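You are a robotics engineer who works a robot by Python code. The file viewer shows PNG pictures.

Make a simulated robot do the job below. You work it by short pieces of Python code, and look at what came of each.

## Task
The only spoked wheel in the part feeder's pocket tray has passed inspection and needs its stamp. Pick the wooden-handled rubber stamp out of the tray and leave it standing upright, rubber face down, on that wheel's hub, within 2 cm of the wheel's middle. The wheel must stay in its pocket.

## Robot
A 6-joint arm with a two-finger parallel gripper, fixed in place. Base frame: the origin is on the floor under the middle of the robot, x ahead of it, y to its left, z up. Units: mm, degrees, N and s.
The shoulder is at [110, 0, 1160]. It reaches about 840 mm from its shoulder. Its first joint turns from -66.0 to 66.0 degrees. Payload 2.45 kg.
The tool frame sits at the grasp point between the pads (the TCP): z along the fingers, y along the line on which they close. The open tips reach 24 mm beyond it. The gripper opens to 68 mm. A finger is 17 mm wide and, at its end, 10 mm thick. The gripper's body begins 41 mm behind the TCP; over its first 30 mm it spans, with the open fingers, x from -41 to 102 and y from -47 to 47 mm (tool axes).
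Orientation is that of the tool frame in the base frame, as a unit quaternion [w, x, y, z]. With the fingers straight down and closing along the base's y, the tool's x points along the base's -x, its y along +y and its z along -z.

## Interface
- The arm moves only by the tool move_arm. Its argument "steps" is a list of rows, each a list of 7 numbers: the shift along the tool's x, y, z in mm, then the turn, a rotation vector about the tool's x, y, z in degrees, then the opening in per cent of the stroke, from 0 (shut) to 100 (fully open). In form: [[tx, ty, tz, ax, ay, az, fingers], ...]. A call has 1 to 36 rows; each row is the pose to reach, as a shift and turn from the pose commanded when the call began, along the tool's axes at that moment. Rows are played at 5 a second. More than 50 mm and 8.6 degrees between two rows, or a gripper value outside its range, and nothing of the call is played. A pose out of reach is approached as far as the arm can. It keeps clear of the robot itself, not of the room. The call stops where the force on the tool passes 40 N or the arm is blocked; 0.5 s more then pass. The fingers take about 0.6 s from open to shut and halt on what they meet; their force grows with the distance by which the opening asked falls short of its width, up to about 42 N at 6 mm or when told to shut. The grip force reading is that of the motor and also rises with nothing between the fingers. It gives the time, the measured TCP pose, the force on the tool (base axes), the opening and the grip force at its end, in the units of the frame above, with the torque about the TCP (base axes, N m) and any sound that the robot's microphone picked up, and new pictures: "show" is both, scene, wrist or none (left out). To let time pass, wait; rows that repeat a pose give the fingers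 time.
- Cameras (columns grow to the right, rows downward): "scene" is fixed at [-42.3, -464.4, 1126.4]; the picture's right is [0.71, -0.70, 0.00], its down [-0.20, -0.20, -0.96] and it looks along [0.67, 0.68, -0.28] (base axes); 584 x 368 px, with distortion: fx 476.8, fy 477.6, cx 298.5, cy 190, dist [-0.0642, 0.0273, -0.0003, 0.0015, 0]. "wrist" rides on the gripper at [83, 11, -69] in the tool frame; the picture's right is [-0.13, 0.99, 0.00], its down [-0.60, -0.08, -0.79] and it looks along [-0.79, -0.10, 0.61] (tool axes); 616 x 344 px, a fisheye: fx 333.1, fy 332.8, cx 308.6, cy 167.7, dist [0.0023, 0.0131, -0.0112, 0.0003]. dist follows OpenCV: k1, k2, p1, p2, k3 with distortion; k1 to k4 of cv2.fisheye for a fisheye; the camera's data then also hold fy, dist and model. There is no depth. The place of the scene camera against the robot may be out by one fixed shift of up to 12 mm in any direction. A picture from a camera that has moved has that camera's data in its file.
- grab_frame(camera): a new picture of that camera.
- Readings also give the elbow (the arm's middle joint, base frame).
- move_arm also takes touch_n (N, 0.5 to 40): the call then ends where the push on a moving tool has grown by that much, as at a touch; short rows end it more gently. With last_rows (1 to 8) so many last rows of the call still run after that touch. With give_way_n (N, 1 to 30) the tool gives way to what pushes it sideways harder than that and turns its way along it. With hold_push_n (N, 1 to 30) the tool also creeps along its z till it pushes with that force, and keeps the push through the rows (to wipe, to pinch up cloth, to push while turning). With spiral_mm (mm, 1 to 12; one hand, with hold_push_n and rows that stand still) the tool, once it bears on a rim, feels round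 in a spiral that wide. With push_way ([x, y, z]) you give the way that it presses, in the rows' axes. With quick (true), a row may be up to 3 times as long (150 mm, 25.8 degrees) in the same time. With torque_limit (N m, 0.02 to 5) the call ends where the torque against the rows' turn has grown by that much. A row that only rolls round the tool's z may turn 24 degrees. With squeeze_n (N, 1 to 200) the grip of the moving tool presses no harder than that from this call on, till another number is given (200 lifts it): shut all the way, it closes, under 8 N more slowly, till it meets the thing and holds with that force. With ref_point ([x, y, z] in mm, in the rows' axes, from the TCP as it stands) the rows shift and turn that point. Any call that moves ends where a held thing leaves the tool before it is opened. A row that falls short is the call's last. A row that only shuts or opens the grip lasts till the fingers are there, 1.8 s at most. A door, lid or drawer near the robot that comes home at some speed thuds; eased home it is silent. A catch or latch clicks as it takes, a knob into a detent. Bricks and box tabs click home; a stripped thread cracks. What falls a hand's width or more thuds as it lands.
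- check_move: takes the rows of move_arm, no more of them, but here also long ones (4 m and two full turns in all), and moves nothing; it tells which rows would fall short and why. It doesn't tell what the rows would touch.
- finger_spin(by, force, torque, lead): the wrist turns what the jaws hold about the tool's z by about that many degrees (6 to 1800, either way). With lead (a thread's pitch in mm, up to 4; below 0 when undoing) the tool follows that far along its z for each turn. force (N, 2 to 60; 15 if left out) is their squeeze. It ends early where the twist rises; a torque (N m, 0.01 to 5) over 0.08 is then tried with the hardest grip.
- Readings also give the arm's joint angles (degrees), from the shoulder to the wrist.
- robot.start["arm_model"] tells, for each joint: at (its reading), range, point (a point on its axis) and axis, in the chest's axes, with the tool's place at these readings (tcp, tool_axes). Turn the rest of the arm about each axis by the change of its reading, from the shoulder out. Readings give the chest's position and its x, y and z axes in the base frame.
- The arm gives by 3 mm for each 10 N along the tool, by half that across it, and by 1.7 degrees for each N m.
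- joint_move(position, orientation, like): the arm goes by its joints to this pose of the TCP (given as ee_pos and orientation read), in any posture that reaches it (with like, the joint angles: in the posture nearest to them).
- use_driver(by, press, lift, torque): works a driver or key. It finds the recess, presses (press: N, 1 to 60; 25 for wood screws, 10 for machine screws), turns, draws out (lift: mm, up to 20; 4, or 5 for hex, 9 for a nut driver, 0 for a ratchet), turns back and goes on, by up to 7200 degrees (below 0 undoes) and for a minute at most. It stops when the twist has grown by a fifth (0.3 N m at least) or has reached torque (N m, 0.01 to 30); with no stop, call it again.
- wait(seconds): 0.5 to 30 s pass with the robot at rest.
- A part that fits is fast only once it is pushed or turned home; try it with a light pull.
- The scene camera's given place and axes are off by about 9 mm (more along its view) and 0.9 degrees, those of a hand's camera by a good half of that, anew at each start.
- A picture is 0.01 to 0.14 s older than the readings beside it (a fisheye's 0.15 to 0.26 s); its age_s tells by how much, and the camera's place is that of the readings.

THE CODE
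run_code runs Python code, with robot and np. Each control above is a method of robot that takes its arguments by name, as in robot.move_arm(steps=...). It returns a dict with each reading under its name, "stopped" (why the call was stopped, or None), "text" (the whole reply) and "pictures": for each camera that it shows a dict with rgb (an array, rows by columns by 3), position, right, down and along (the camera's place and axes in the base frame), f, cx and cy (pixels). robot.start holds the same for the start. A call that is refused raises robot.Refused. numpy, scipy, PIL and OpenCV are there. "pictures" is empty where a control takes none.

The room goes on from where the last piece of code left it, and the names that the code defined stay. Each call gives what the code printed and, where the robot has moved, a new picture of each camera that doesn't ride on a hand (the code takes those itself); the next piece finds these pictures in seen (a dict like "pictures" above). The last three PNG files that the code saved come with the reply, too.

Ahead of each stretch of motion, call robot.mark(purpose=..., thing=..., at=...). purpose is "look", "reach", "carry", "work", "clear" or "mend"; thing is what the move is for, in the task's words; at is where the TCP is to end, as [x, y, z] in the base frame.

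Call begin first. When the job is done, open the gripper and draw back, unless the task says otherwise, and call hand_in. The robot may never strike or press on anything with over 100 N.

Request:
begin()

```text
The code runs in /workdir/runs/start0.
time_s: 0.0
ee_pos: [334.0, 280.6, 992.2]
orientation: [0.0, 0.0, 1.0, 0.0]
force: [1.0, 0.6, -0.4]
moment: [-0.03, 0.0, 0.04]
opening: 68.1
gripper_force: 0.1
joint angles: [-51.4, 22.6, 0.0, 124.5, 0.0, 32.9, 51.4]
elbow: [202.5, 116.3, 1439.6]
chest position: [109.2, 1.2, 1160.4]
chest axes: [[1.0, -0.0002, 0.0], [0.0002, 1.0, 0.0], [0.0, 0.0, 1.0]]
at 0 s; pictures: scene
```

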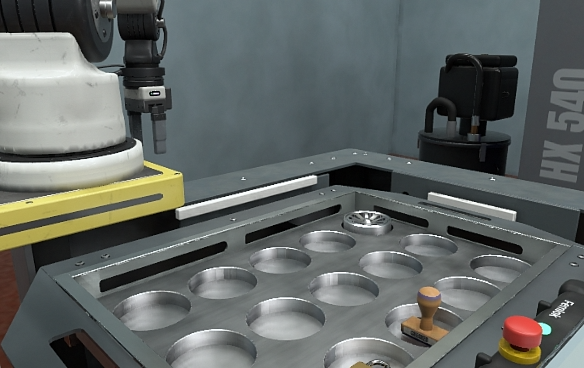

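```python
from PIL import Image
import cv2
s=robot.start
for k,v in s.items():
    if k!='pictures': print(k,v)
print(s['pictures'].keys())
def grab(c):
    r=robot.grab_frame(camera=c); return r['pictures'][c]
sc=grab('scene'); wr=grab('wrist')
for p in (sc,wr):
    print({k:v for k,v in p.items() if k!='rgb'})
Image.fromarray(sc['rgb']).resize((584*3,368*3),Image.LANCZOS).save('sc.png')
Image.fromarray(wr['rgb']).resize((616*2,344*2),Image.LANCZOS).save('wr.png')
```

```text
stopped None
text time_s: 0.0
ee_pos: [334.0, 280.6, 992.2]
orientation: [0.0, 0.0, 1.0, 0.0]
force: [1.0, 0.6, -0.4]
moment: [-0.03, 0.0, 0.04]
opening: 68.1
gripper_force: 0.1
joint angles: [-51.4, 22.6, 0.0, 124.5, 0.0, 32.9, 51.4]
elbow: [202.5, 116.3, 1439.6]
chest position: [109.2, 1.2, 1160.4]
chest axes: [[1.0, -0.0002, 0.0], [0.0002, 1.0, 0.0], [0.0, 0.0, 1.0]]
time_s 0.0
ee_pos [334.0, 280.6, 992.2]
orientation [0.0, 0.0, 1.0, 0.0]
force [1.0, 0.6, -0.4]
moment [-0.03, 0.0, 0.04]
opening 68.1
gripper_force 0.1
joint angles [-51.4, 22.6, 0.0, 124.5, 0.0, 32.9, 51.4]
elbow [202.5, 116.3, 1439.6]
chest position [109.2, 1.2, 1160.4]
chest axes [[1.0, -0.0002, 0.0], [0.0002, 1.0, 0.0], [0.0, 0.0, 1.0]]
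arm_model {'at': [-51.41, 22.57, 0.0, 124.52, 0.0, 32.91, 51.41], 'range': [[-64.0, 64.0], [-18.0, 155.0], [0.0, 0.0], [2.0, 147.0], [-164.0, 164.0], [-115.0, 115.0], [-172.0, 172.0]], 'point': [[0.0, 0.0, -118.0], [0.0, 0.0, 0.0], [22.8, 28.5, 87.8], [92.3, 115.7, 281.5], [144.6, 181.2, 204.9], [223.7, 280.3, 9.0], [223.7, 280.3, -57.0]], 'axis': [[0.0, 0.0, -1.0], [-0.7817, 0.6237, 0.0], [0.0, 0.0, 0.0], [-0.7817, 0.6237, 0.0], [0.3389, 0.4247, -0.8395], [-0.7817, 0.6237, 0.0], [0.0, 0.0, -1.0]], 'slides': [False, False, False, False, False, False, False], 'tcp': [223.7, 280.3, -168.0], 'tool_axes': [[-1.0, 0.0, 0.0], [0.0, 1.0, 0.0], [0.0, 0.0, -1.0]]}
dict_keys(['scene', 'wrist'])
{'position': array([ -42.3, -464.4, 1126.4]), 'right': array([ 0.7132, -0.701 ,  0.    ]), 'down': array([-0.1952, -0.1986, -0.9604]), 'along': array([ 0.6733,  0.6849, -0.2785]), 'f': 476.8, 'cx': 298.5, 'cy': 190.0, 'fy': 477.6, 'dist': array([-0.0642,  0.0273, -0.0003,  0.0015,  0.    ]), 'model': 'radial', 'age_s': 0.026}
{'position': array([ 249.7,  290.9, 1060.1]), 'right': array([0.1295, 0.9916, 0.0017]), 'down': array([ 0.6036, -0.0803,  0.7933]), 'along': array([ 0.7867, -0.1016, -0.6089]), 'f': 333.1, 'cx': 308.6, 'cy': 167.7, 'fy': 332.8, 'dist': array([ 0.0023,  0.0131, -0.0112,  0.0003]), 'model': 'fisheye', 'age_s': 0.209}
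at 0 s; pictures: sc.png, wr.png
```

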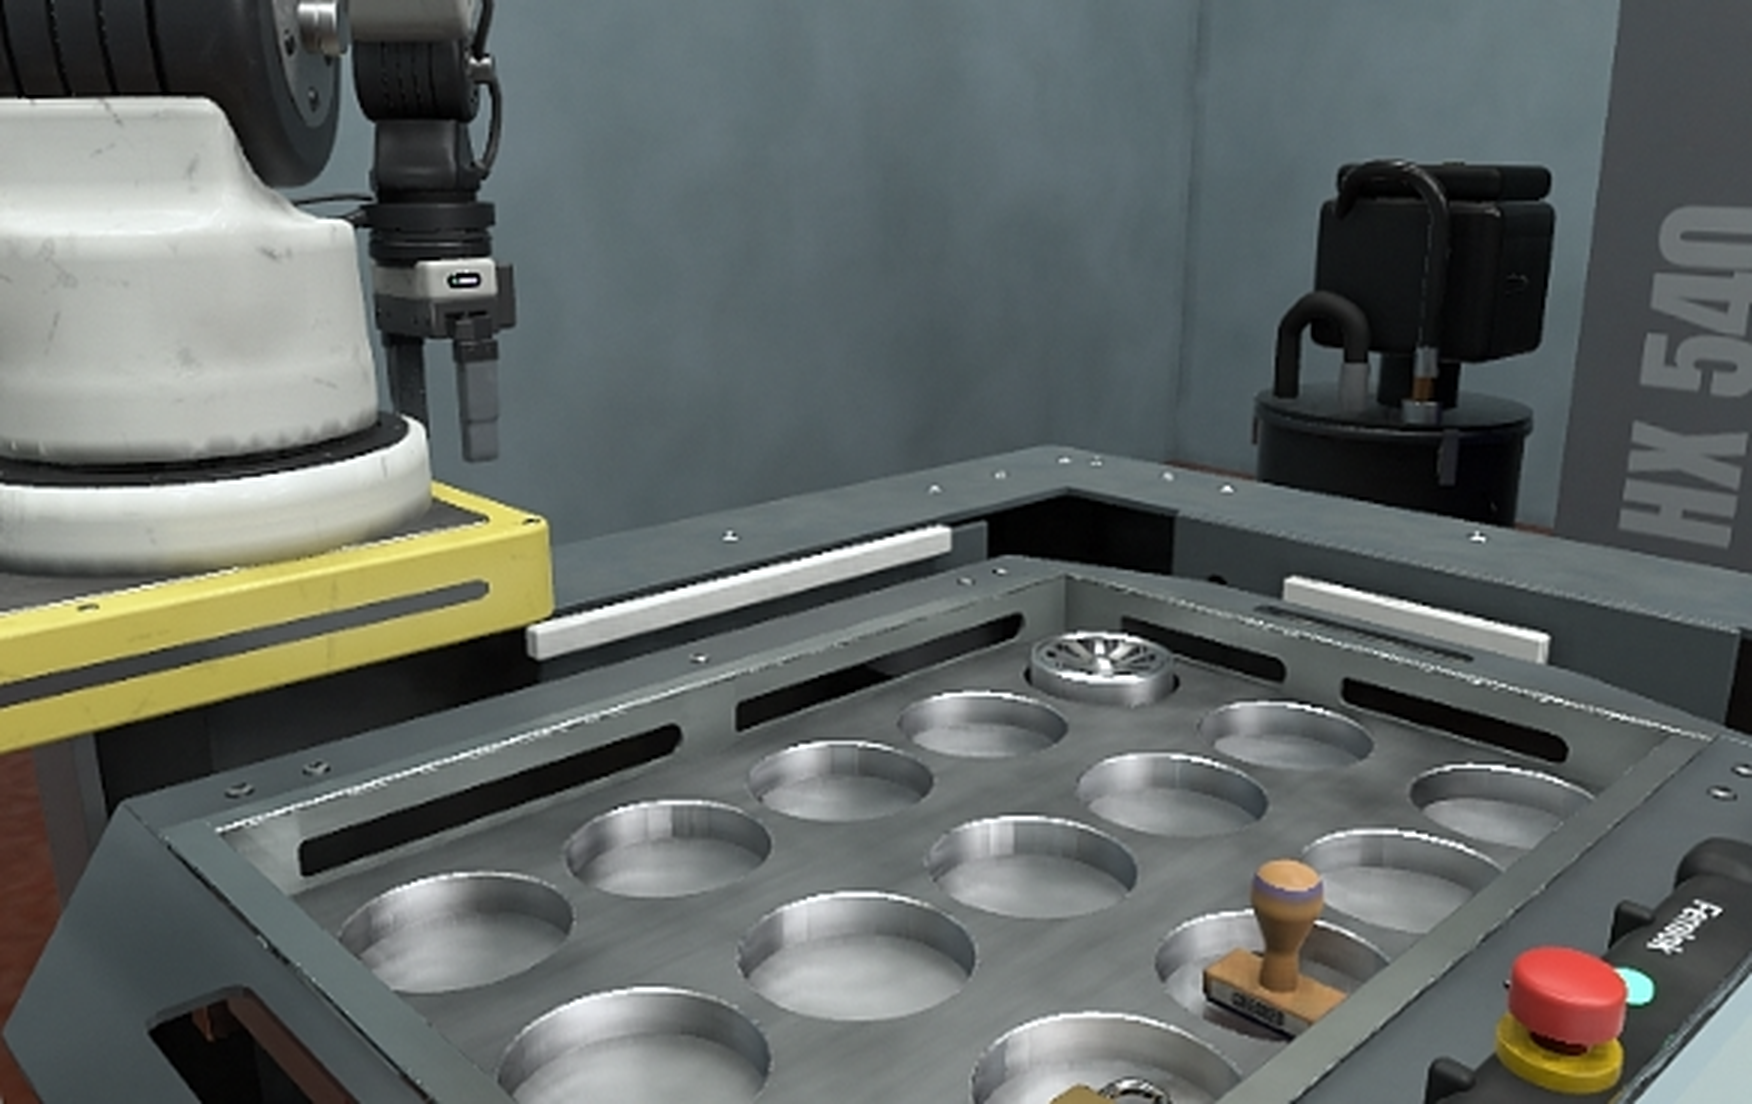

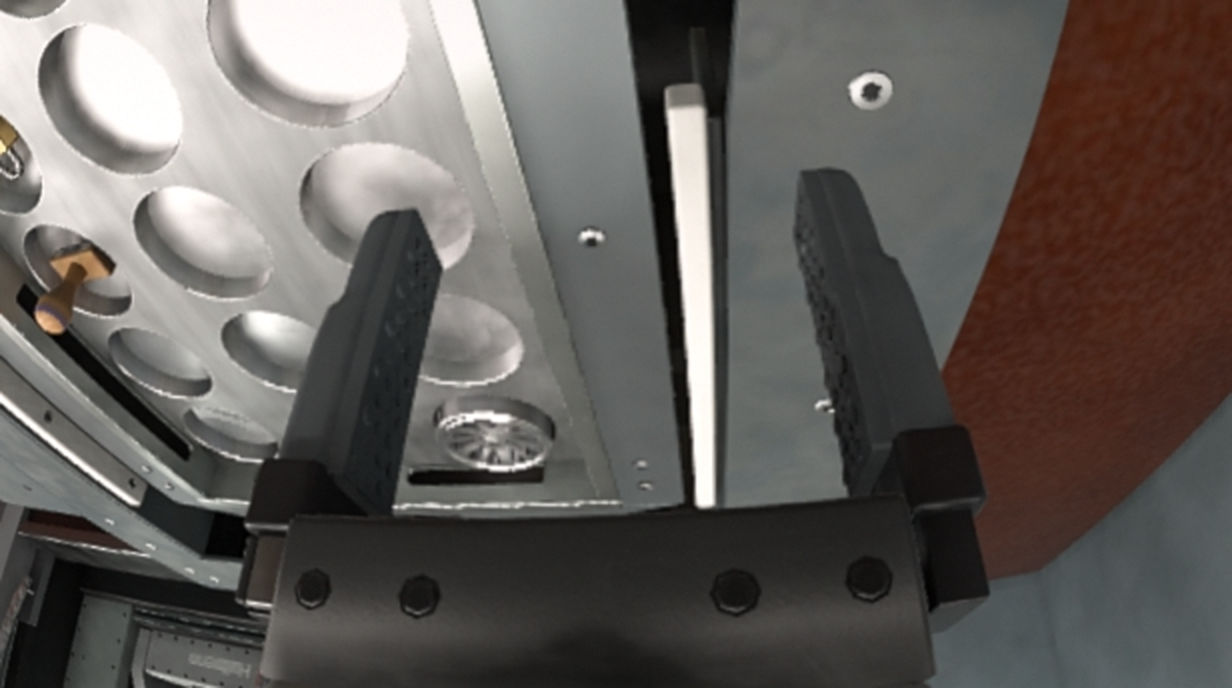

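```python
def K(p): return np.array([[p['f'],0,p['cx']],[0,p['fy'],p['cy']],[0,0,1.]])
def Rm(p): return np.array([p['right'],p['down'],p['along']]).T
def ray(p,uv):
    pt=np.array(uv,float).reshape(1,1,2)
    if p['model']=='fisheye': n=cv2.fisheye.undistortPoints(pt,K(p),np.array(p['dist'],float))
    else: n=cv2.undistortPoints(pt,K(p),np.array(p['dist'],float))
    d=Rm(p)@np.array([n[0,0,0],n[0,0,1],1.]); return np.array(p['position'],float),d/np.linalg.norm(d)
def proj(p,X):
    X=np.atleast_2d(np.array(X,float)); c=(X-p['position'])@Rm(p)
    if p['model']=='fisheye':
        r=np.hypot(c[:,0],c[:,1]); th=np.arctan2(r,c[:,2]); k=p['dist']
        td=th*(1+k[0]*th**2+k[1]*th**4+k[2]*th**6+k[3]*th**8)
        return np.c_[p['f']*td*c[:,0]/r+p['cx'],p['fy']*td*c[:,1]/r+p['cy']]
    return cv2.projectPoints(c,np.zeros(3),np.zeros(3),K(p),np.array(p['dist'],float))[0][:,0]
def tri(*obs):
    A=np.zeros((3,3));b=np.zeros(3);rs=[]
    for p,uv in obs:
        o,d=ray(p,uv);M=np.eye(3)-np.outer(d,d);A+=M;b+=M@o;rs.append((o,M))
    X=np.linalg.solve(A,b); return X.round(1),[round(float(np.linalg.norm(M@(X-o))),1) for o,M in rs]
def onz(p,uv,z):
    o,d=ray(p,uv); return (o+d*(z-o[2])/d[2]).round(1)
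def crop(p,x0,y0,x1,y1,k,name,pts=None):
    im=Image.fromarray(p['rgb'][y0:y1,x0:x1]).resize(((x1-x0)*k,(y1-y0)*k),Image.BICUBIC)
    a=np.array(im)
    for x in range((x0//10+1)*10,x1,10):
        X=int((x-x0+.5)*k); cv2.line(a,(X,0),(X,8),(255,255,0),1); cv2.putText(a,str(x),(X-12,20),0,0.38,(255,255,0),1)
    for y in range((y0//10+1)*10,y1,10):
        Y=int((y-y0+.5)*k); cv2.line(a,(0,Y),(8,Y),(255,255,0),1); cv2.putText(a,str(y),(10,Y+4),0,0.38,(255,255,0),1)
    if pts is not None:
        for u,v in pts: cv2.circle(a,(int((u-x0+.5)*k),int((v-y0+.5)*k)),2,(255,0,0),-1)
    Image.fromarray(a).save(name)
crop(sc,375,275,475,365,10,'a.png')
crop(sc,330,195,410,250,12,'b.png')
crop(wr,0,100,80,180,12,'c.png')
print('knob',tri((sc,(429,293)),(wr,(25,159))))
print('wheel',tri((sc,(367,218)),(wr,(247,220))))
print('screw',tri((sc,(233,219)),(wr,(295.5,118))))
print('screw',tri((sc,(243,179)),(wr,(435,44))))
print('screw',tri((sc,(322,193)),(wr,(320.5,232))))
print('screw',tri((sc,(333.5,190)),(wr,(322.5,242.5))))
```

```text
knob (array([ 486.7, -177.6,  815.3]), [0.3, 0.3])
wheel (array([737.8, 119.5, 785.4]), [0.7, 0.7])
screw (array([480.3, 248. , 815.2]), [1.2, 1.2])
screw (array([471.5, 335.9, 847.5]), [86.6, 86.6])
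screw (array([734.5, 247.6, 816. ]), [2.0, 2.0])
screw (array([774.2, 247.1, 816. ]), [2.8, 2.8])
at 0 s; pictures: a.png, b.png, c.png
```

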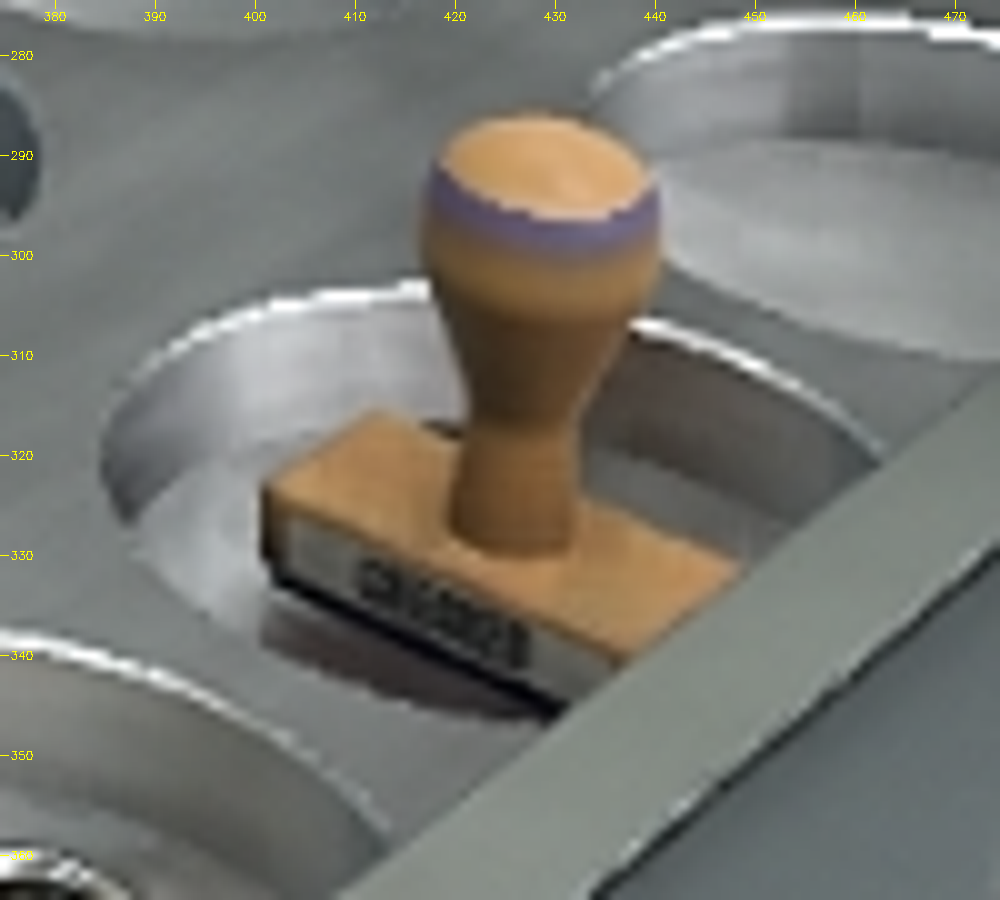

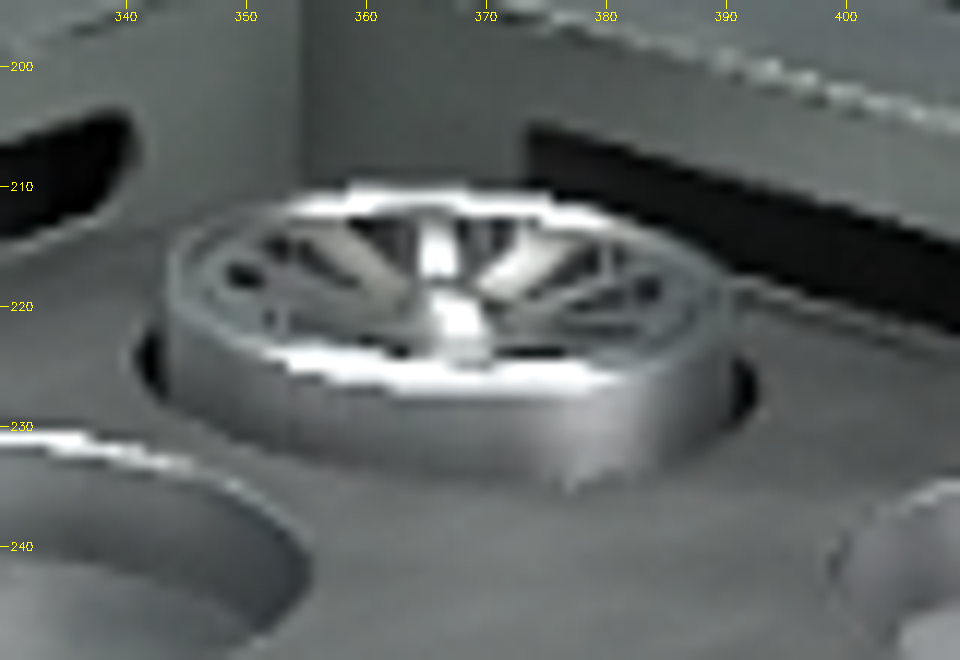

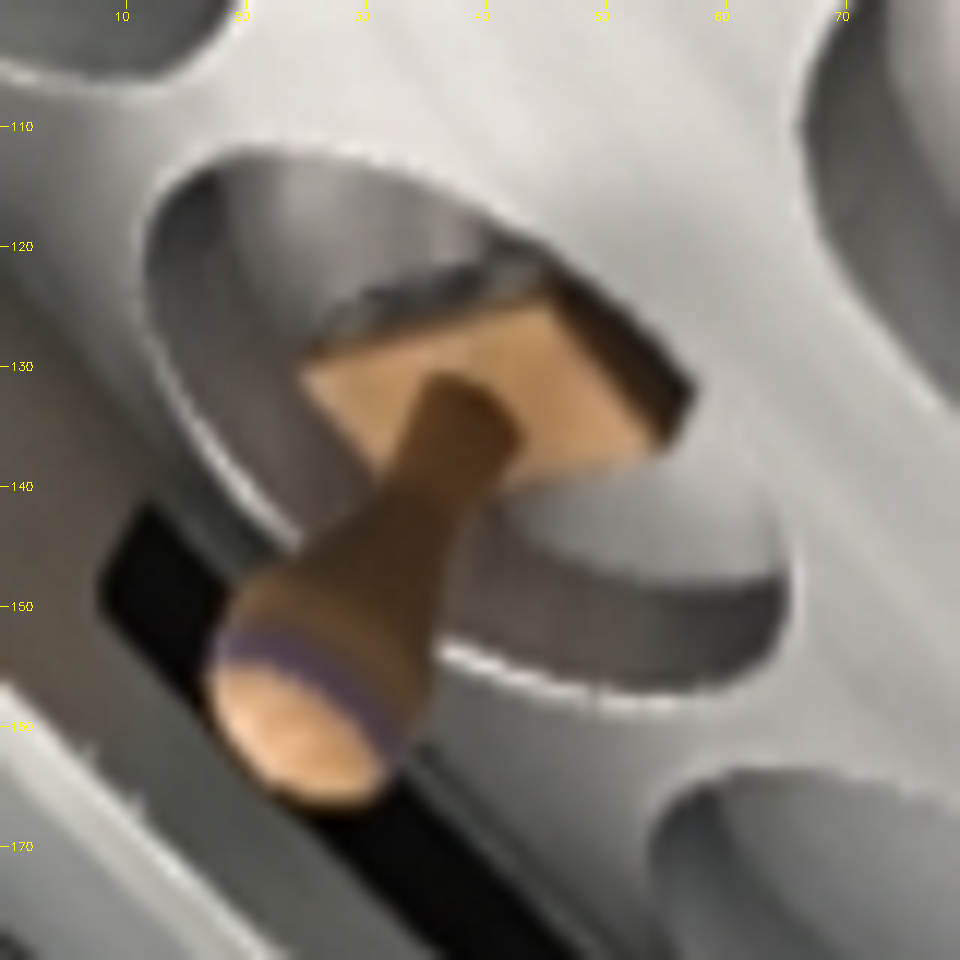

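```python
print('top',tri((sc,(429.2,291)),(wr,(24.5,161))))
print('c1',tri((sc,(401,323)),(wr,(45,125))))
print('c2',tri((sc,(412,315.5)),(wr,(54.5,137))))
print('c3',tri((sc,(436.5,341)),(wr,(24.5,130.3))))
print('neck base',tri((sc,(425.7,327)),(wr,(38.5,135))))
print('tray corner',tri((sc,(355,192)),(wr,(310,252))))
for uv in [(441,337),(470,316),(555,246),(420,356)]: print('rim in',onz(sc,uv,815))
for uv in [(435,363),(474,330),(570,246)]: print('rim out',onz(sc,uv,815))
for uv in [(355,192),(450,215),(555,243),(73,276)]: print('rim far',onz(sc,uv,815))
for z in (820,850,880): print('estop',onz(sc,(522,325),z))
for uv in [(343.5,218),(390.5,220),(367,210),(367,227)]: print('wheel',onz(sc,uv,785))
for uv in [(402,311),(384.5,321),(420,303),(430,346.5),(462,319)]: print('pocket',onz(sc,uv,765))
crop(wr,205,185,295,250,12,'c.png')
from scipy.spatial.transform import Rotation as Rot, Slerp
def q2R(q): return Rot.from_quat([q[1],q[2],q[3],q[0]])
R0=q2R([0,0,1,0]); P0=np.array([334.0, 280.6, 992.2])
def row(Pc,Rc,P,R,g): return list(Rc.inv().apply(np.array(P)-Pc))+list((Rc.inv()*R).as_rotvec(degrees=True))+[g]
for P in ([487,-178,800],[738,120,850],[738,120,900],[738,120,950]):
    print(P,robot.check_move(steps=[row(P0,R0,P,R0,100)])['text'])
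```

```text
top (array([ 487.4, -177.4,  818.2]), [0.6, 0.6])
c1 (array([ 472.1, -147. ,  762.6]), [0.8, 0.8])
c2 (array([ 499.6, -147.3,  763.1]), [0.9, 0.9])
c3 (array([ 470.4, -204.7,  762.5]), [2.0, 2.0])
neck base (array([ 486.5, -178.1,  764.2]), [1.5, 1.5])
tray corner (array([821.4, 219.4, 809.7]), [5.3, 5.3])
rim in [ 404.2 -242.4  815. ]
rim in [ 470.4 -244.8  815. ]
rim in [ 781.4 -243.8  815. ]
rim in [ 356.2 -244.6  815. ]
rim out [ 356.7 -262.4  815. ]
rim out [ 444.4 -262.7  815. ]
rim out [ 799.5 -262.2  815. ]
rim far [792.1 198.  815. ]
rim far [800.6 -38.  815. ]
rim far [ 795.4 -239.3  815. ]
rim far [159.3 211.2 815. ]
estop [ 486.3 -301.8  820. ]
estop [ 434.6 -317.7  850. ]
estop [ 382.8 -333.6  880. ]
wheel [701.2 154.6 785. ]
wheel [762.3  76.4 785. ]
wheel [779.9 152.3 785. ]
wheel [693.4  85.6 785. ]
pocket [ 495.7 -132.1  765. ]
pocket [ 455.5 -130.   765. ]
pocket [ 534.5 -138.2  765. ]
pocket [ 446.7 -207.6  765. ]
pocket [ 537.1 -205.1  765. ]
[487, -178, 800] every row is in reach
[738, 120, 850] every row is in reach
[738, 120, 900] every row is in reach
[738, 120, 950] every row is in reach
at 0 s; pictures: scene, c.png
```

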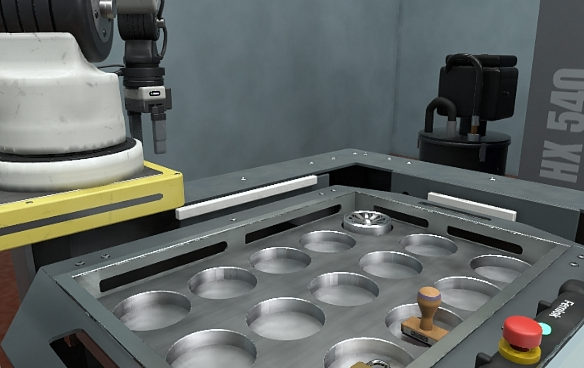

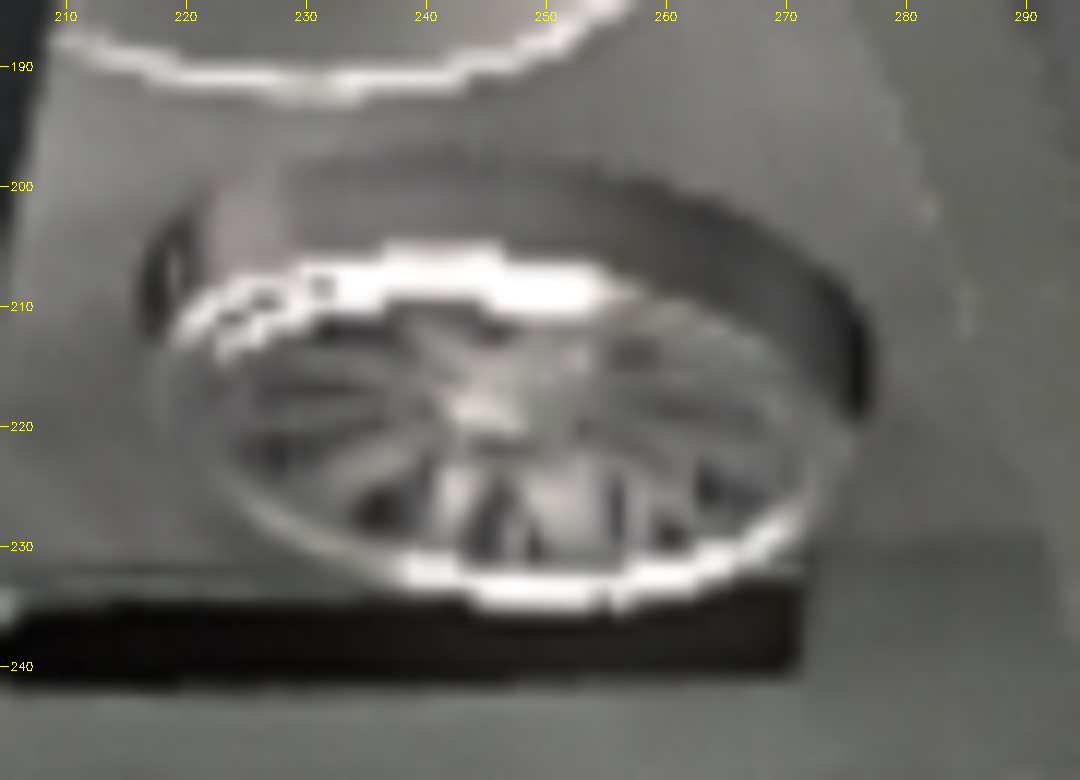

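```python
from scipy.interpolate import CubicSpline
cmdP=P0.copy(); cmdR=R0
def bez(ctrl,n=400):
    c=np.array(ctrl,float); t=np.linspace(0,1,n)[:,None,None]; c=np.repeat(c[None],n,0)
    while c.shape[1]>1: c=c[:,:-1]*(1-t)+c[:,1:]*t
    return c[:,0]
def plan(ctrl,R1,g,n):
    pts=bez([cmdP]+list(ctrl)); L=np.r_[0,np.cumsum(np.linalg.norm(np.diff(pts,axis=0),axis=1))]
    sl=Slerp([0,1],Rot.concatenate([cmdR,R1])); rows=[]
    for i in range(1,n+1):
        s=0.5-0.5*np.cos(np.pi*i/n)
        P=[np.interp(s*L[-1],L,pts[:,k]) for k in range(3)]
        rows.append([float(v) for v in row(cmdP,cmdR,P,sl(min(s,1)),g)])
    return rows
def go(ctrl,R1,g,n,**kw):
    global cmdP,cmdR
    r=robot.move_arm(steps=plan(ctrl,R1,g,n),**kw)
    if r['stopped']: cmdP=np.array(r['ee_pos']); cmdR=q2R(r['orientation'])
    else: cmdP=np.array(ctrl[-1],float); cmdR=R1
    print(r['text']); return r
ctrl=[[430,-120,985],[452,-177,872]]
rows=plan(ctrl,R0,100,18)
print(np.linalg.norm(np.diff(np.array(rows)[:,:3],axis=0),axis=1).max(), robot.check_move(steps=rows)['text'])
robot.mark(purpose='reach',thing='wooden-handled rubber stamp',at=[487,-177,803])
r=go(ctrl,R0,100,18)
w1=grab('wrist')
Image.fromarray(w1['rgb']).resize((616*2,344*2),Image.LANCZOS).save('wr.png')
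print(proj(w1,[[487.4,-177.4,818.2],[472.1,-147,762.6],[499.6,-147.3,763],[470.4,-204.7,762.5],[738,120,785]]))
```

```text
43.67245027474916 every row is in reach
time_s: 3.9
ee_pos: [451.7, -176.5, 871.9]
orientation: [0.0, 0.0, 1.0, 0.0]
force: [0.2, -1.1, -1.0]
moment: [0.02, -0.03, -0.05]
opening: 68.1
gripper_force: 0.0
joint angles: [27.5, 45.1, 0.0, 115.6, 0.1, 19.3, -27.5]
elbow: [324.7, -113.3, 1362.8]
joints allow a turn about the tool's z of: [200.0, -140.0]
chest position: [109.2, 1.2, 1160.4]
chest axes: [[1.0, 0.0, 0.0], [0.0, 1.0, 0.0], [0.0, 0.0, 1.0]]
[[318.27769509 118.7695443 ]
 [363.6882916   33.5730987 ]
 [364.37404769  70.01920454]
 [268.74813249  40.99172138]
 [557.55904047 225.12699353]]
at 4 s; pictures: scene, wr.png
```

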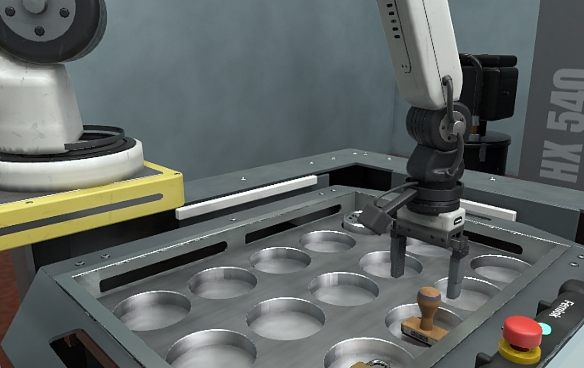

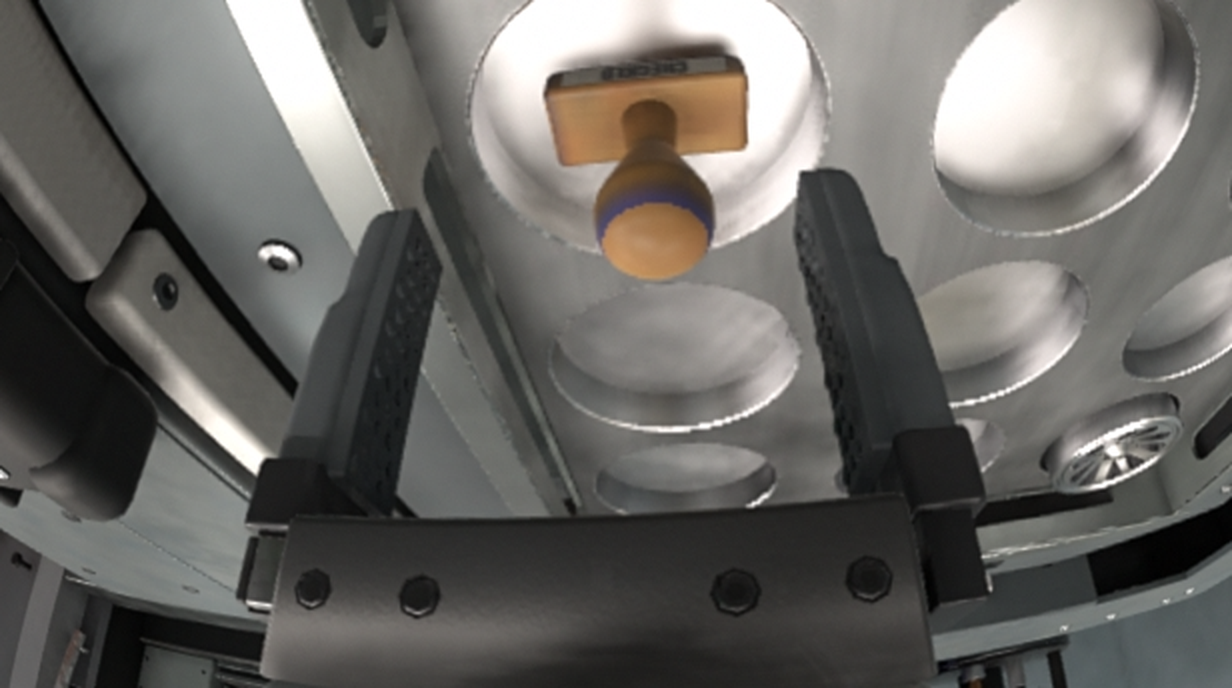

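```python
s1=seen['scene']
crop(w1,260,15,390,150,8,'a.png')
crop(w1,510,185,600,255,12,'b.png')
crop(s1,375,225,485,325,10,'c.png')
print({k:v for k,v in w1.items() if k!='rgb'})
for nm,a,b,c in [('top',(429.2,291),(24.5,161),(327.5,120)),('c1',(401,323),(45,125),(373,36)),('c2',(412,315.5),(54.5,137),(373,74)),('c3',(436.5,341),(24.5,130.3),(272,46))]:
    print(nm,tri((sc,a),(wr,b),(w1,c)),tri((wr,b),(w1,c)),tri((sc,a),(w1,c)))
P=np.array(r['ee_pos'])
tips=[P+[dx,dy,-24] for dy in (-34,34,-44,44) for dx in (-8.5,8.5)]
print(proj(w1,tips)); print(proj(s1,tips))
```

```text
{'position': array([ 369. , -166.9,  941. ]), 'right': array([ 1.293e-01,  9.916e-01, -4.000e-04]), 'down': array([ 0.6041, -0.0784,  0.793 ]), 'along': array([ 0.7864, -0.1028, -0.6091]), 'f': 333.1, 'cx': 308.6, 'cy': 167.7, 'fy': 332.8, 'dist': array([ 0.0023,  0.0131, -0.0112,  0.0003]), 'model': 'fisheye', 'age_s': 0.21}
top (array([ 487.6, -175.2,  818.6]), [2.1, 1.4, 2.5]) (array([ 485.4, -172.6,  821.4]), [0.2, 0.2]) (array([ 494.1, -173.2,  813.3]), [0.4, 0.4])
c1 (array([ 472.4, -144.5,  763.4]), [2.7, 1.5, 3.2]) (array([ 470.7, -142.1,  767. ]), [0.8, 0.8]) (array([ 479. , -141.1,  756.1]), [1.0, 1.0])
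c2 (array([ 500.2, -144.8,  764.1]), [2.9, 1.6, 3.5]) (array([ 498.3, -142.4,  767.8]), [1.2, 1.2]) (array([ 509.7, -140.7,  755.1]), [0.3, 0.3])
c3 (array([ 471.8, -204. ,  762.7]), [2.9, 1.7, 2.2]) (array([ 471.5, -202.8,  765.7]), [0.8, 0.8]) (array([ 474.9, -203. ,  758.6]), [1.8, 1.8])
[[218.55628663  99.19998151]
 [231.61918199 130.18969574]
 [403.72891244  80.8311415 ]
 [400.68554164 114.96887915]
 [194.5762332  102.77462722]
 [209.24690598 132.78954109]
 [430.37923212  79.52338669]
 [425.06516261 113.41761784]]
[[436.33641437 290.24137604]
 [443.36552578 285.60492586]
 [390.22481547 272.81002188]
 [397.61322    268.82641935]
 [443.70942763 293.02290555]
 [450.66795939 288.27802239]
 [383.98689934 270.44696643]
 [391.41277117 266.5482487 ]]
at 4 s; pictures: a.png, b.png, c.png
```

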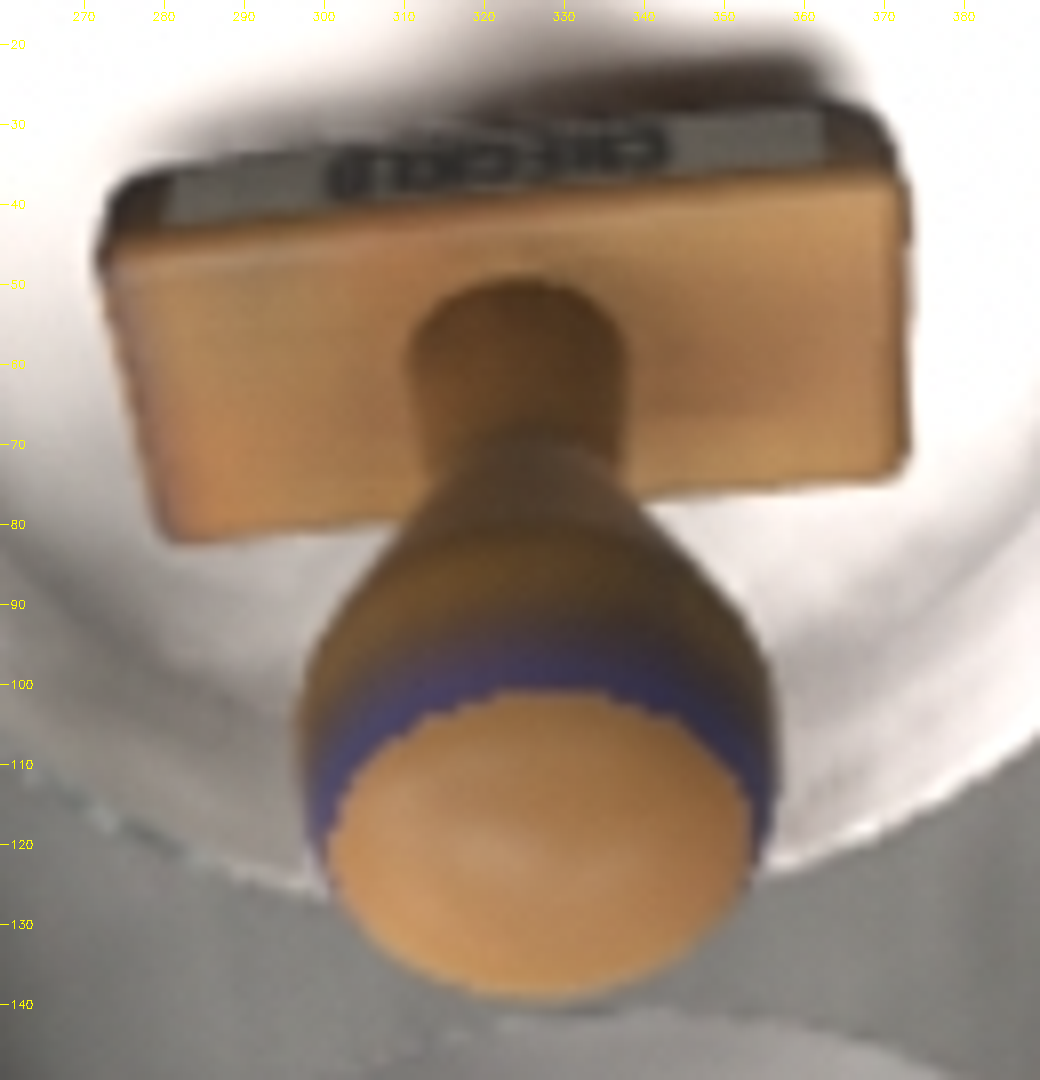

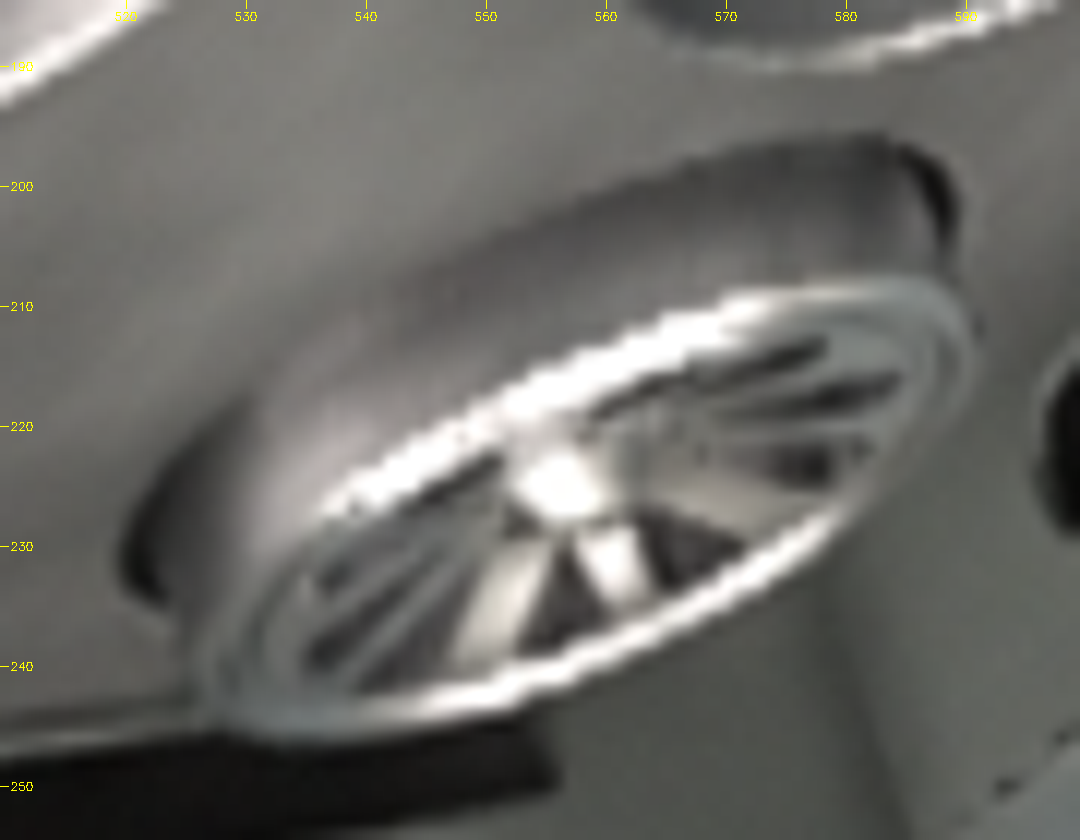

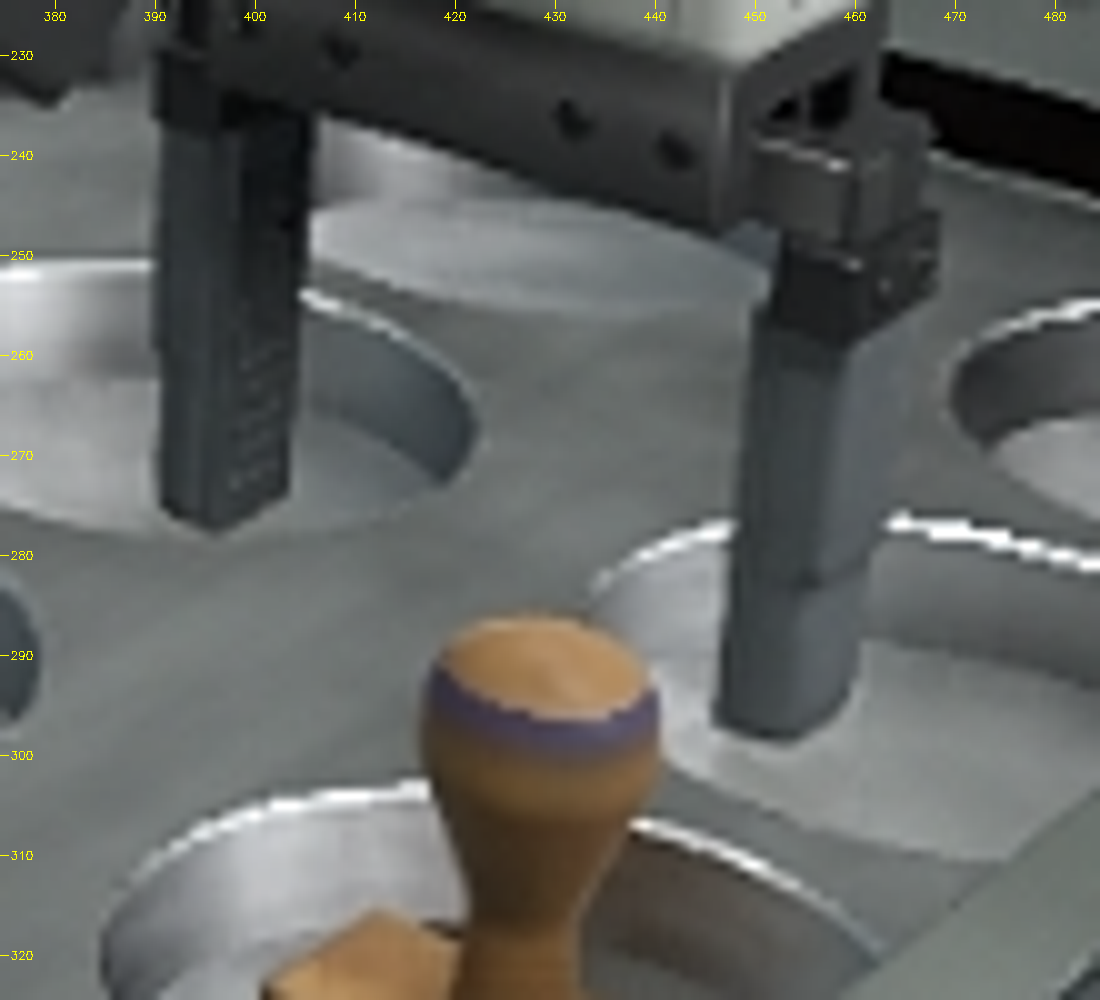

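```python
crop(w1,150,90,250,190,10,'a.png')
crop(w1,375,70,475,170,10,'b.png')
crop(sc,115,80,195,165,12,'c.png',proj(sc,[P0+[dx,dy,-24] for dy in (-34,34,-44,44) for dx in (-8.5,8.5)]))
```

```text
at 4 s; pictures: a.png, b.png, c.png
```

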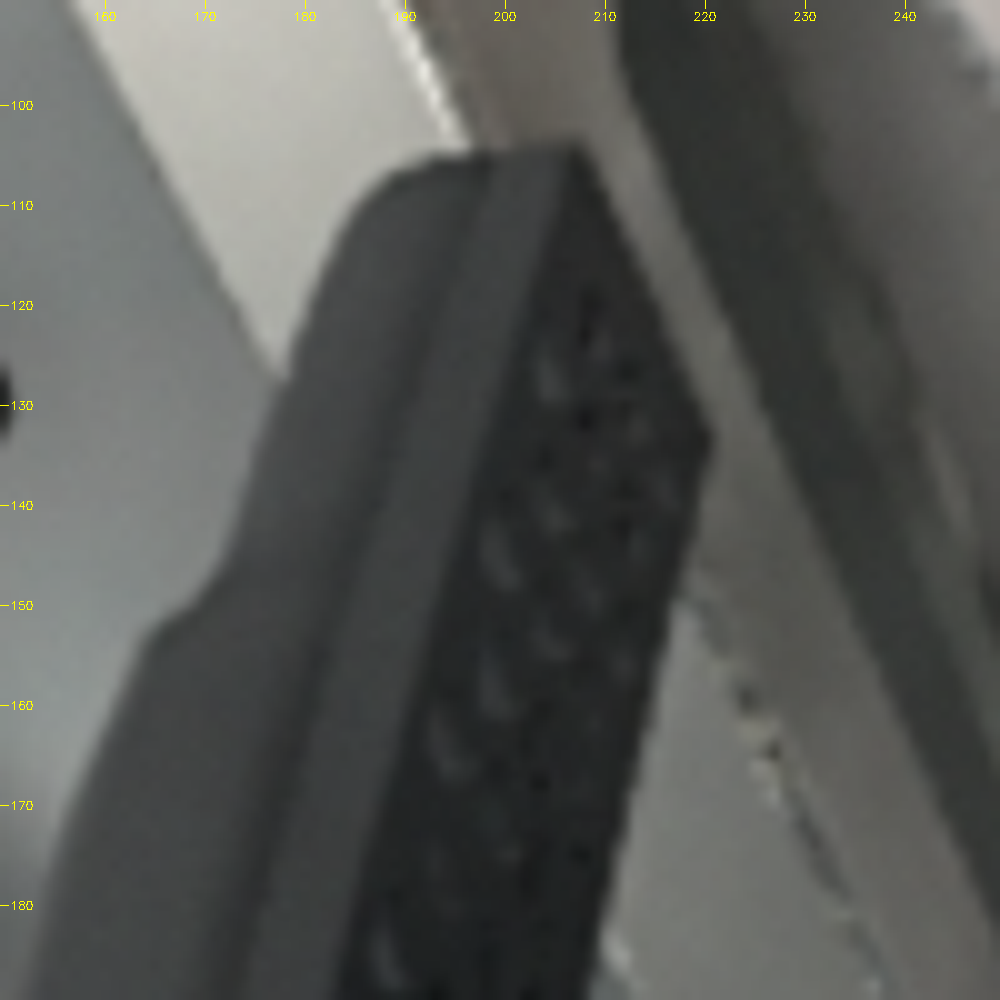

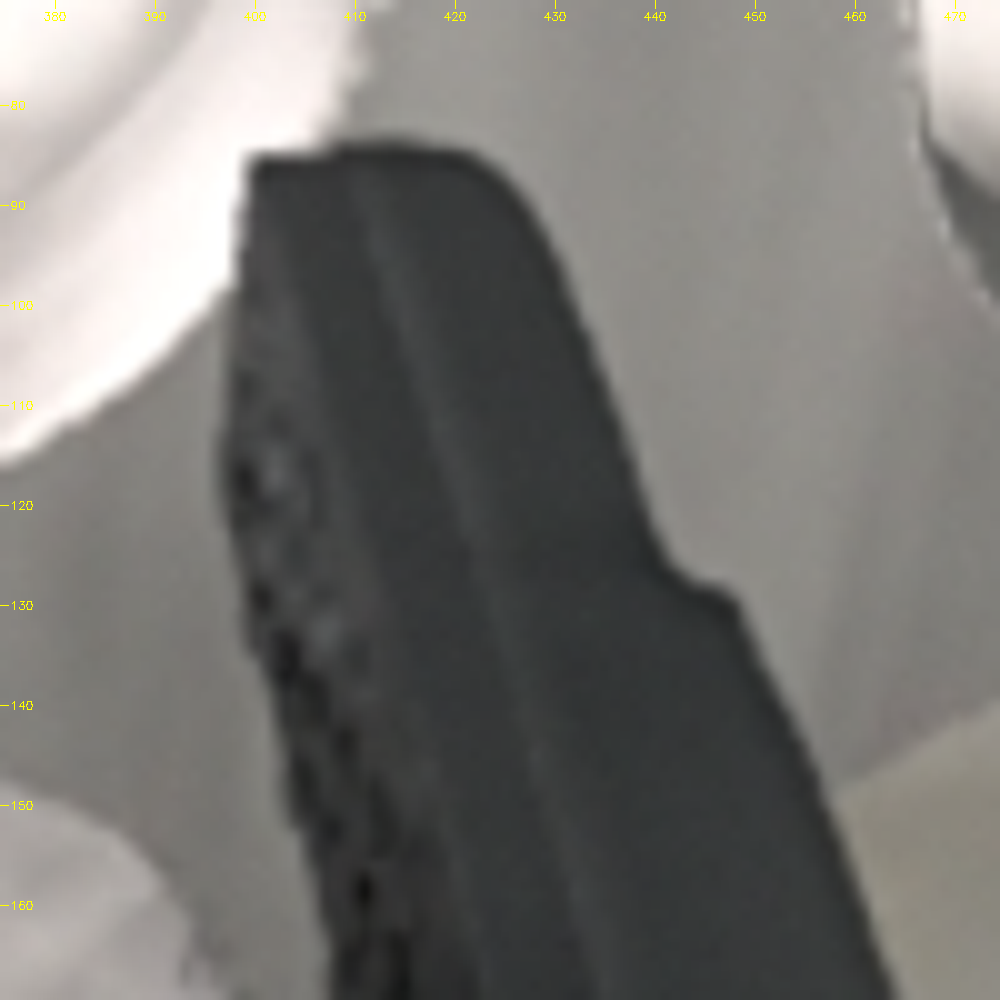

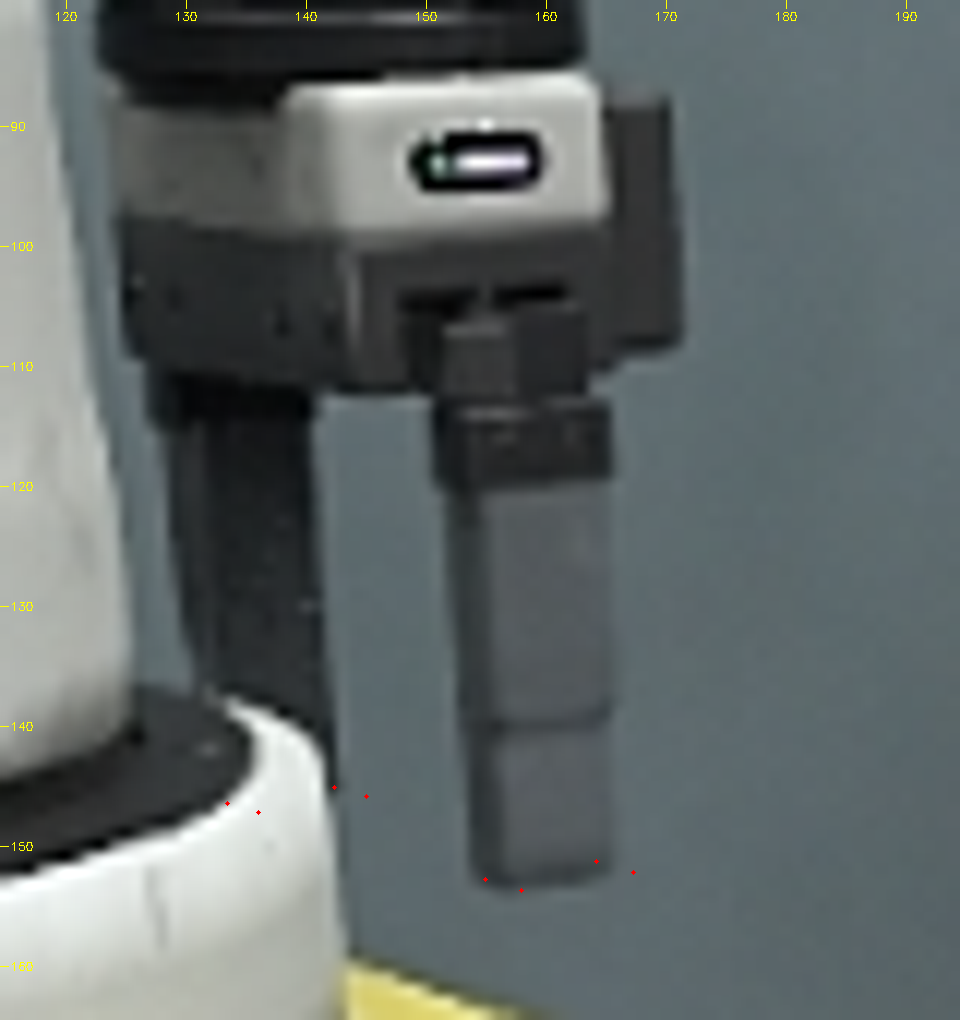

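```python
from scipy.optimize import least_squares
P1=np.array([451.7,-176.5,871.9])
def corr(p,x):
    q=dict(p); d=x[6:12] if p['model']=='fisheye' else x[0:6]
    R=Rm(p); U,_,Vt=np.linalg.svd(R); R=U@Vt
    q['position']=p['position']+R@d[:3]; R=R@Rot.from_rotvec(d[3:],degrees=True).as_matrix()
    q['right'],q['down'],q['along']=R.T; return q
pics={'sc':sc,'wr':wr,'w1':w1}
feats={
'top':{'sc':(429.2,291.5),'wr':(24.7,160.5),'w1':(327,120)},
'c1':{'sc':(401,323),'wr':(45,125),'w1':(372.5,36)},
'c2':{'sc':(412,315.5),'wr':(54.5,137),'w1':(373,74)},
'c3':{'sc':(436.5,341),'wr':(24.5,130.3),'w1':(272,46)},
'wheel':{'sc':(367,218.3),'wr':(247,220.7),'w1':(558,227.7)},
's1':{'sc':(233,219),'wr':(295.5,118)},
's2':{'sc':(321.7,193.3),'wr':(320.5,232)},
's3':{'sc':(333.3,190.3),'wr':(322.5,242.5)},
}
names=list(feats)
def res(x):
    cams={k:corr(p,x) for k,p in pics.items()}
    h,w,L=x[12:15]; out=[x[0:3]/[7,7,9],x[3:6]/0.55,x[6:9]/[2.7,2.7,4],x[9:12]/0.33,[(h-35)/1,(w-8.3)/0.5,(L-24)/0.7]]
    for d,uv in [((-w,-h),(207.5,104)),((w,-h),(220.8,133)),((-w,h),(399.3,85)),((w,h),(396.3,117.5))]:
        out.append((proj(cams['w1'],P1+[d[0],d[1],-L])[0]-uv)/1.0)
    for PP,d,uv in [(P1,(-w,h),(396,278)),(P1,(w,h),(403.3,274)),(P1,(-w,h+9),(390.3,275.7)),(P1,(-w,-h),(445.7,297)),(P1,(-w,-h-9),(453,299.5)),(P1,(w,-h-9),(459.7,294.8)),
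                    (P0,(-w,-h),(153.8,152.8)),(P0,(w,-h-9),(165.7,152.3))]:
        out.append((proj(cams['sc'],PP+[d[0],d[1],-L])[0]-uv)/0.8)
    for i,n in enumerate(names):
        for k,uv in feats[n].items(): out.append((proj(cams[k],x[15+3*i:18+3*i])[0]-uv)/0.7)
    return np.concatenate(out)
x0=np.r_[np.zeros(12),35,8.3,24,np.concatenate([tri(*[(pics[k],uv) for k,uv in feats[n].items()])[0] for n in names])]
sol=least_squares(res,x0); X=sol.x; sd=np.sqrt(np.diag(np.linalg.inv(sol.jac.T@sol.jac)))
np.set_printoptions(suppress=True,precision=2,linewidth=150)
print(sol.cost,X[:15]); print(sol.fun)
for i,n in enumerate(names): print(n,X[15+3*i:18+3*i],sd[15+3*i:18+3*i])
```

```text
21.71718921098716 [-11.28  -3.18  18.45  -0.02   0.57  -0.39   3.79  -0.97  -1.79   0.04  -0.18  -0.28  35.72   8.21  23.98]
[-1.61 -0.45  2.05 -0.03  1.04 -0.72  1.4  -0.36 -0.45  0.12 -0.55 -0.83  0.72 -0.18 -0.03  0.22 -0.09  0.14 -0.05 -0.8   0.18 -0.33  0.16 -0.98
 -0.48 -1.18 -0.47 -1.15 -0.42  0.08  0.12 -0.35  0.33 -0.44  0.19  0.65 -0.04  0.77 -0.16 -0.29  0.9  -0.51 -0.25  0.13  0.43 -0.33  0.45 -0.11
  0.46  0.01  0.07 -0.23 -0.02  0.27  0.68 -0.14 -0.24  3.33 -0.96 -0.86  0.5   1.22 -1.36  0.15  0.76  0.04 -0.27  0.32  0.61 -0.84  0.99 -0.08
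  0.69  0.19 -0.44  0.01 -0.35  0.37 -0.96  0.02 -0.77]
top [ 482.5  -169.37  823.39] [1.12 0.39 1.29]
c1 [ 468.41 -139.54  769.62] [1.03 0.54 1.43]
c2 [ 496.13 -139.57  770.13] [1.17 0.58 1.46]
c3 [ 467.35 -198.11  770.78] [1.01 0.46 1.41]
wheel [735.95 122.41 787.8 ] [1.78 1.36 2.  ]
s1 [480.63 250.17 815.59] [1.56 0.84 1.73]
s2 [733.68 250.25 817.25] [3.07 1.39 2.47]
s3 [773.55 249.79 817.37] [3.38 1.49 2.62]
at 4 s; pictures: none, as the robot has not moved
```

```python
G=[482.8,-169.4,814]
robot.mark(purpose='reach',thing='wooden-handled rubber stamp',at=G)
r=go([[480,-169.4,855],G],R0,100,6)
P2=np.array(r['ee_pos'])
w2=grab('wrist'); s2=grab('scene')
Image.fromarray(w2['rgb']).resize((616*2,344*2),Image.LANCZOS).save('wr.png')
pp=proj(corr(w2,X),X[15:27].reshape(4,3)); print(pp)
crop(w2,205,5,395,205,5,'a.png',pp)
crop(s2,375,255,495,355,9,'c.png')
```

```text
time_s: 5.5
ee_pos: [481.6, -168.5, 814.8]
orientation: [0.0, 0.0, 1.0, 0.0]
force: [-0.7, -0.1, 0.8]
moment: [-0.02, -0.02, 0.01]
opening: 68.1
gripper_force: 0.0
joint angles: [24.4, 56.7, 0.0, 106.2, 0.0, 17.1, -24.4]
elbow: [366.5, -116.2, 1310.5]
joints allow a turn about the tool's z of: [190.0, -150.0]
chest position: [109.2, 1.2, 1160.4]
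chest axes: [[1.0, 0.0, 0.0], [0.0, 1.0, 0.0], [0.0, 0.0, 1.0]]
[[296.34 187.89]
 [370.75  47.13]
 [371.22 100.45]
 [224.56  62.9 ]]
at 6 s; pictures: scene, wr.png, a.png, c.png
```

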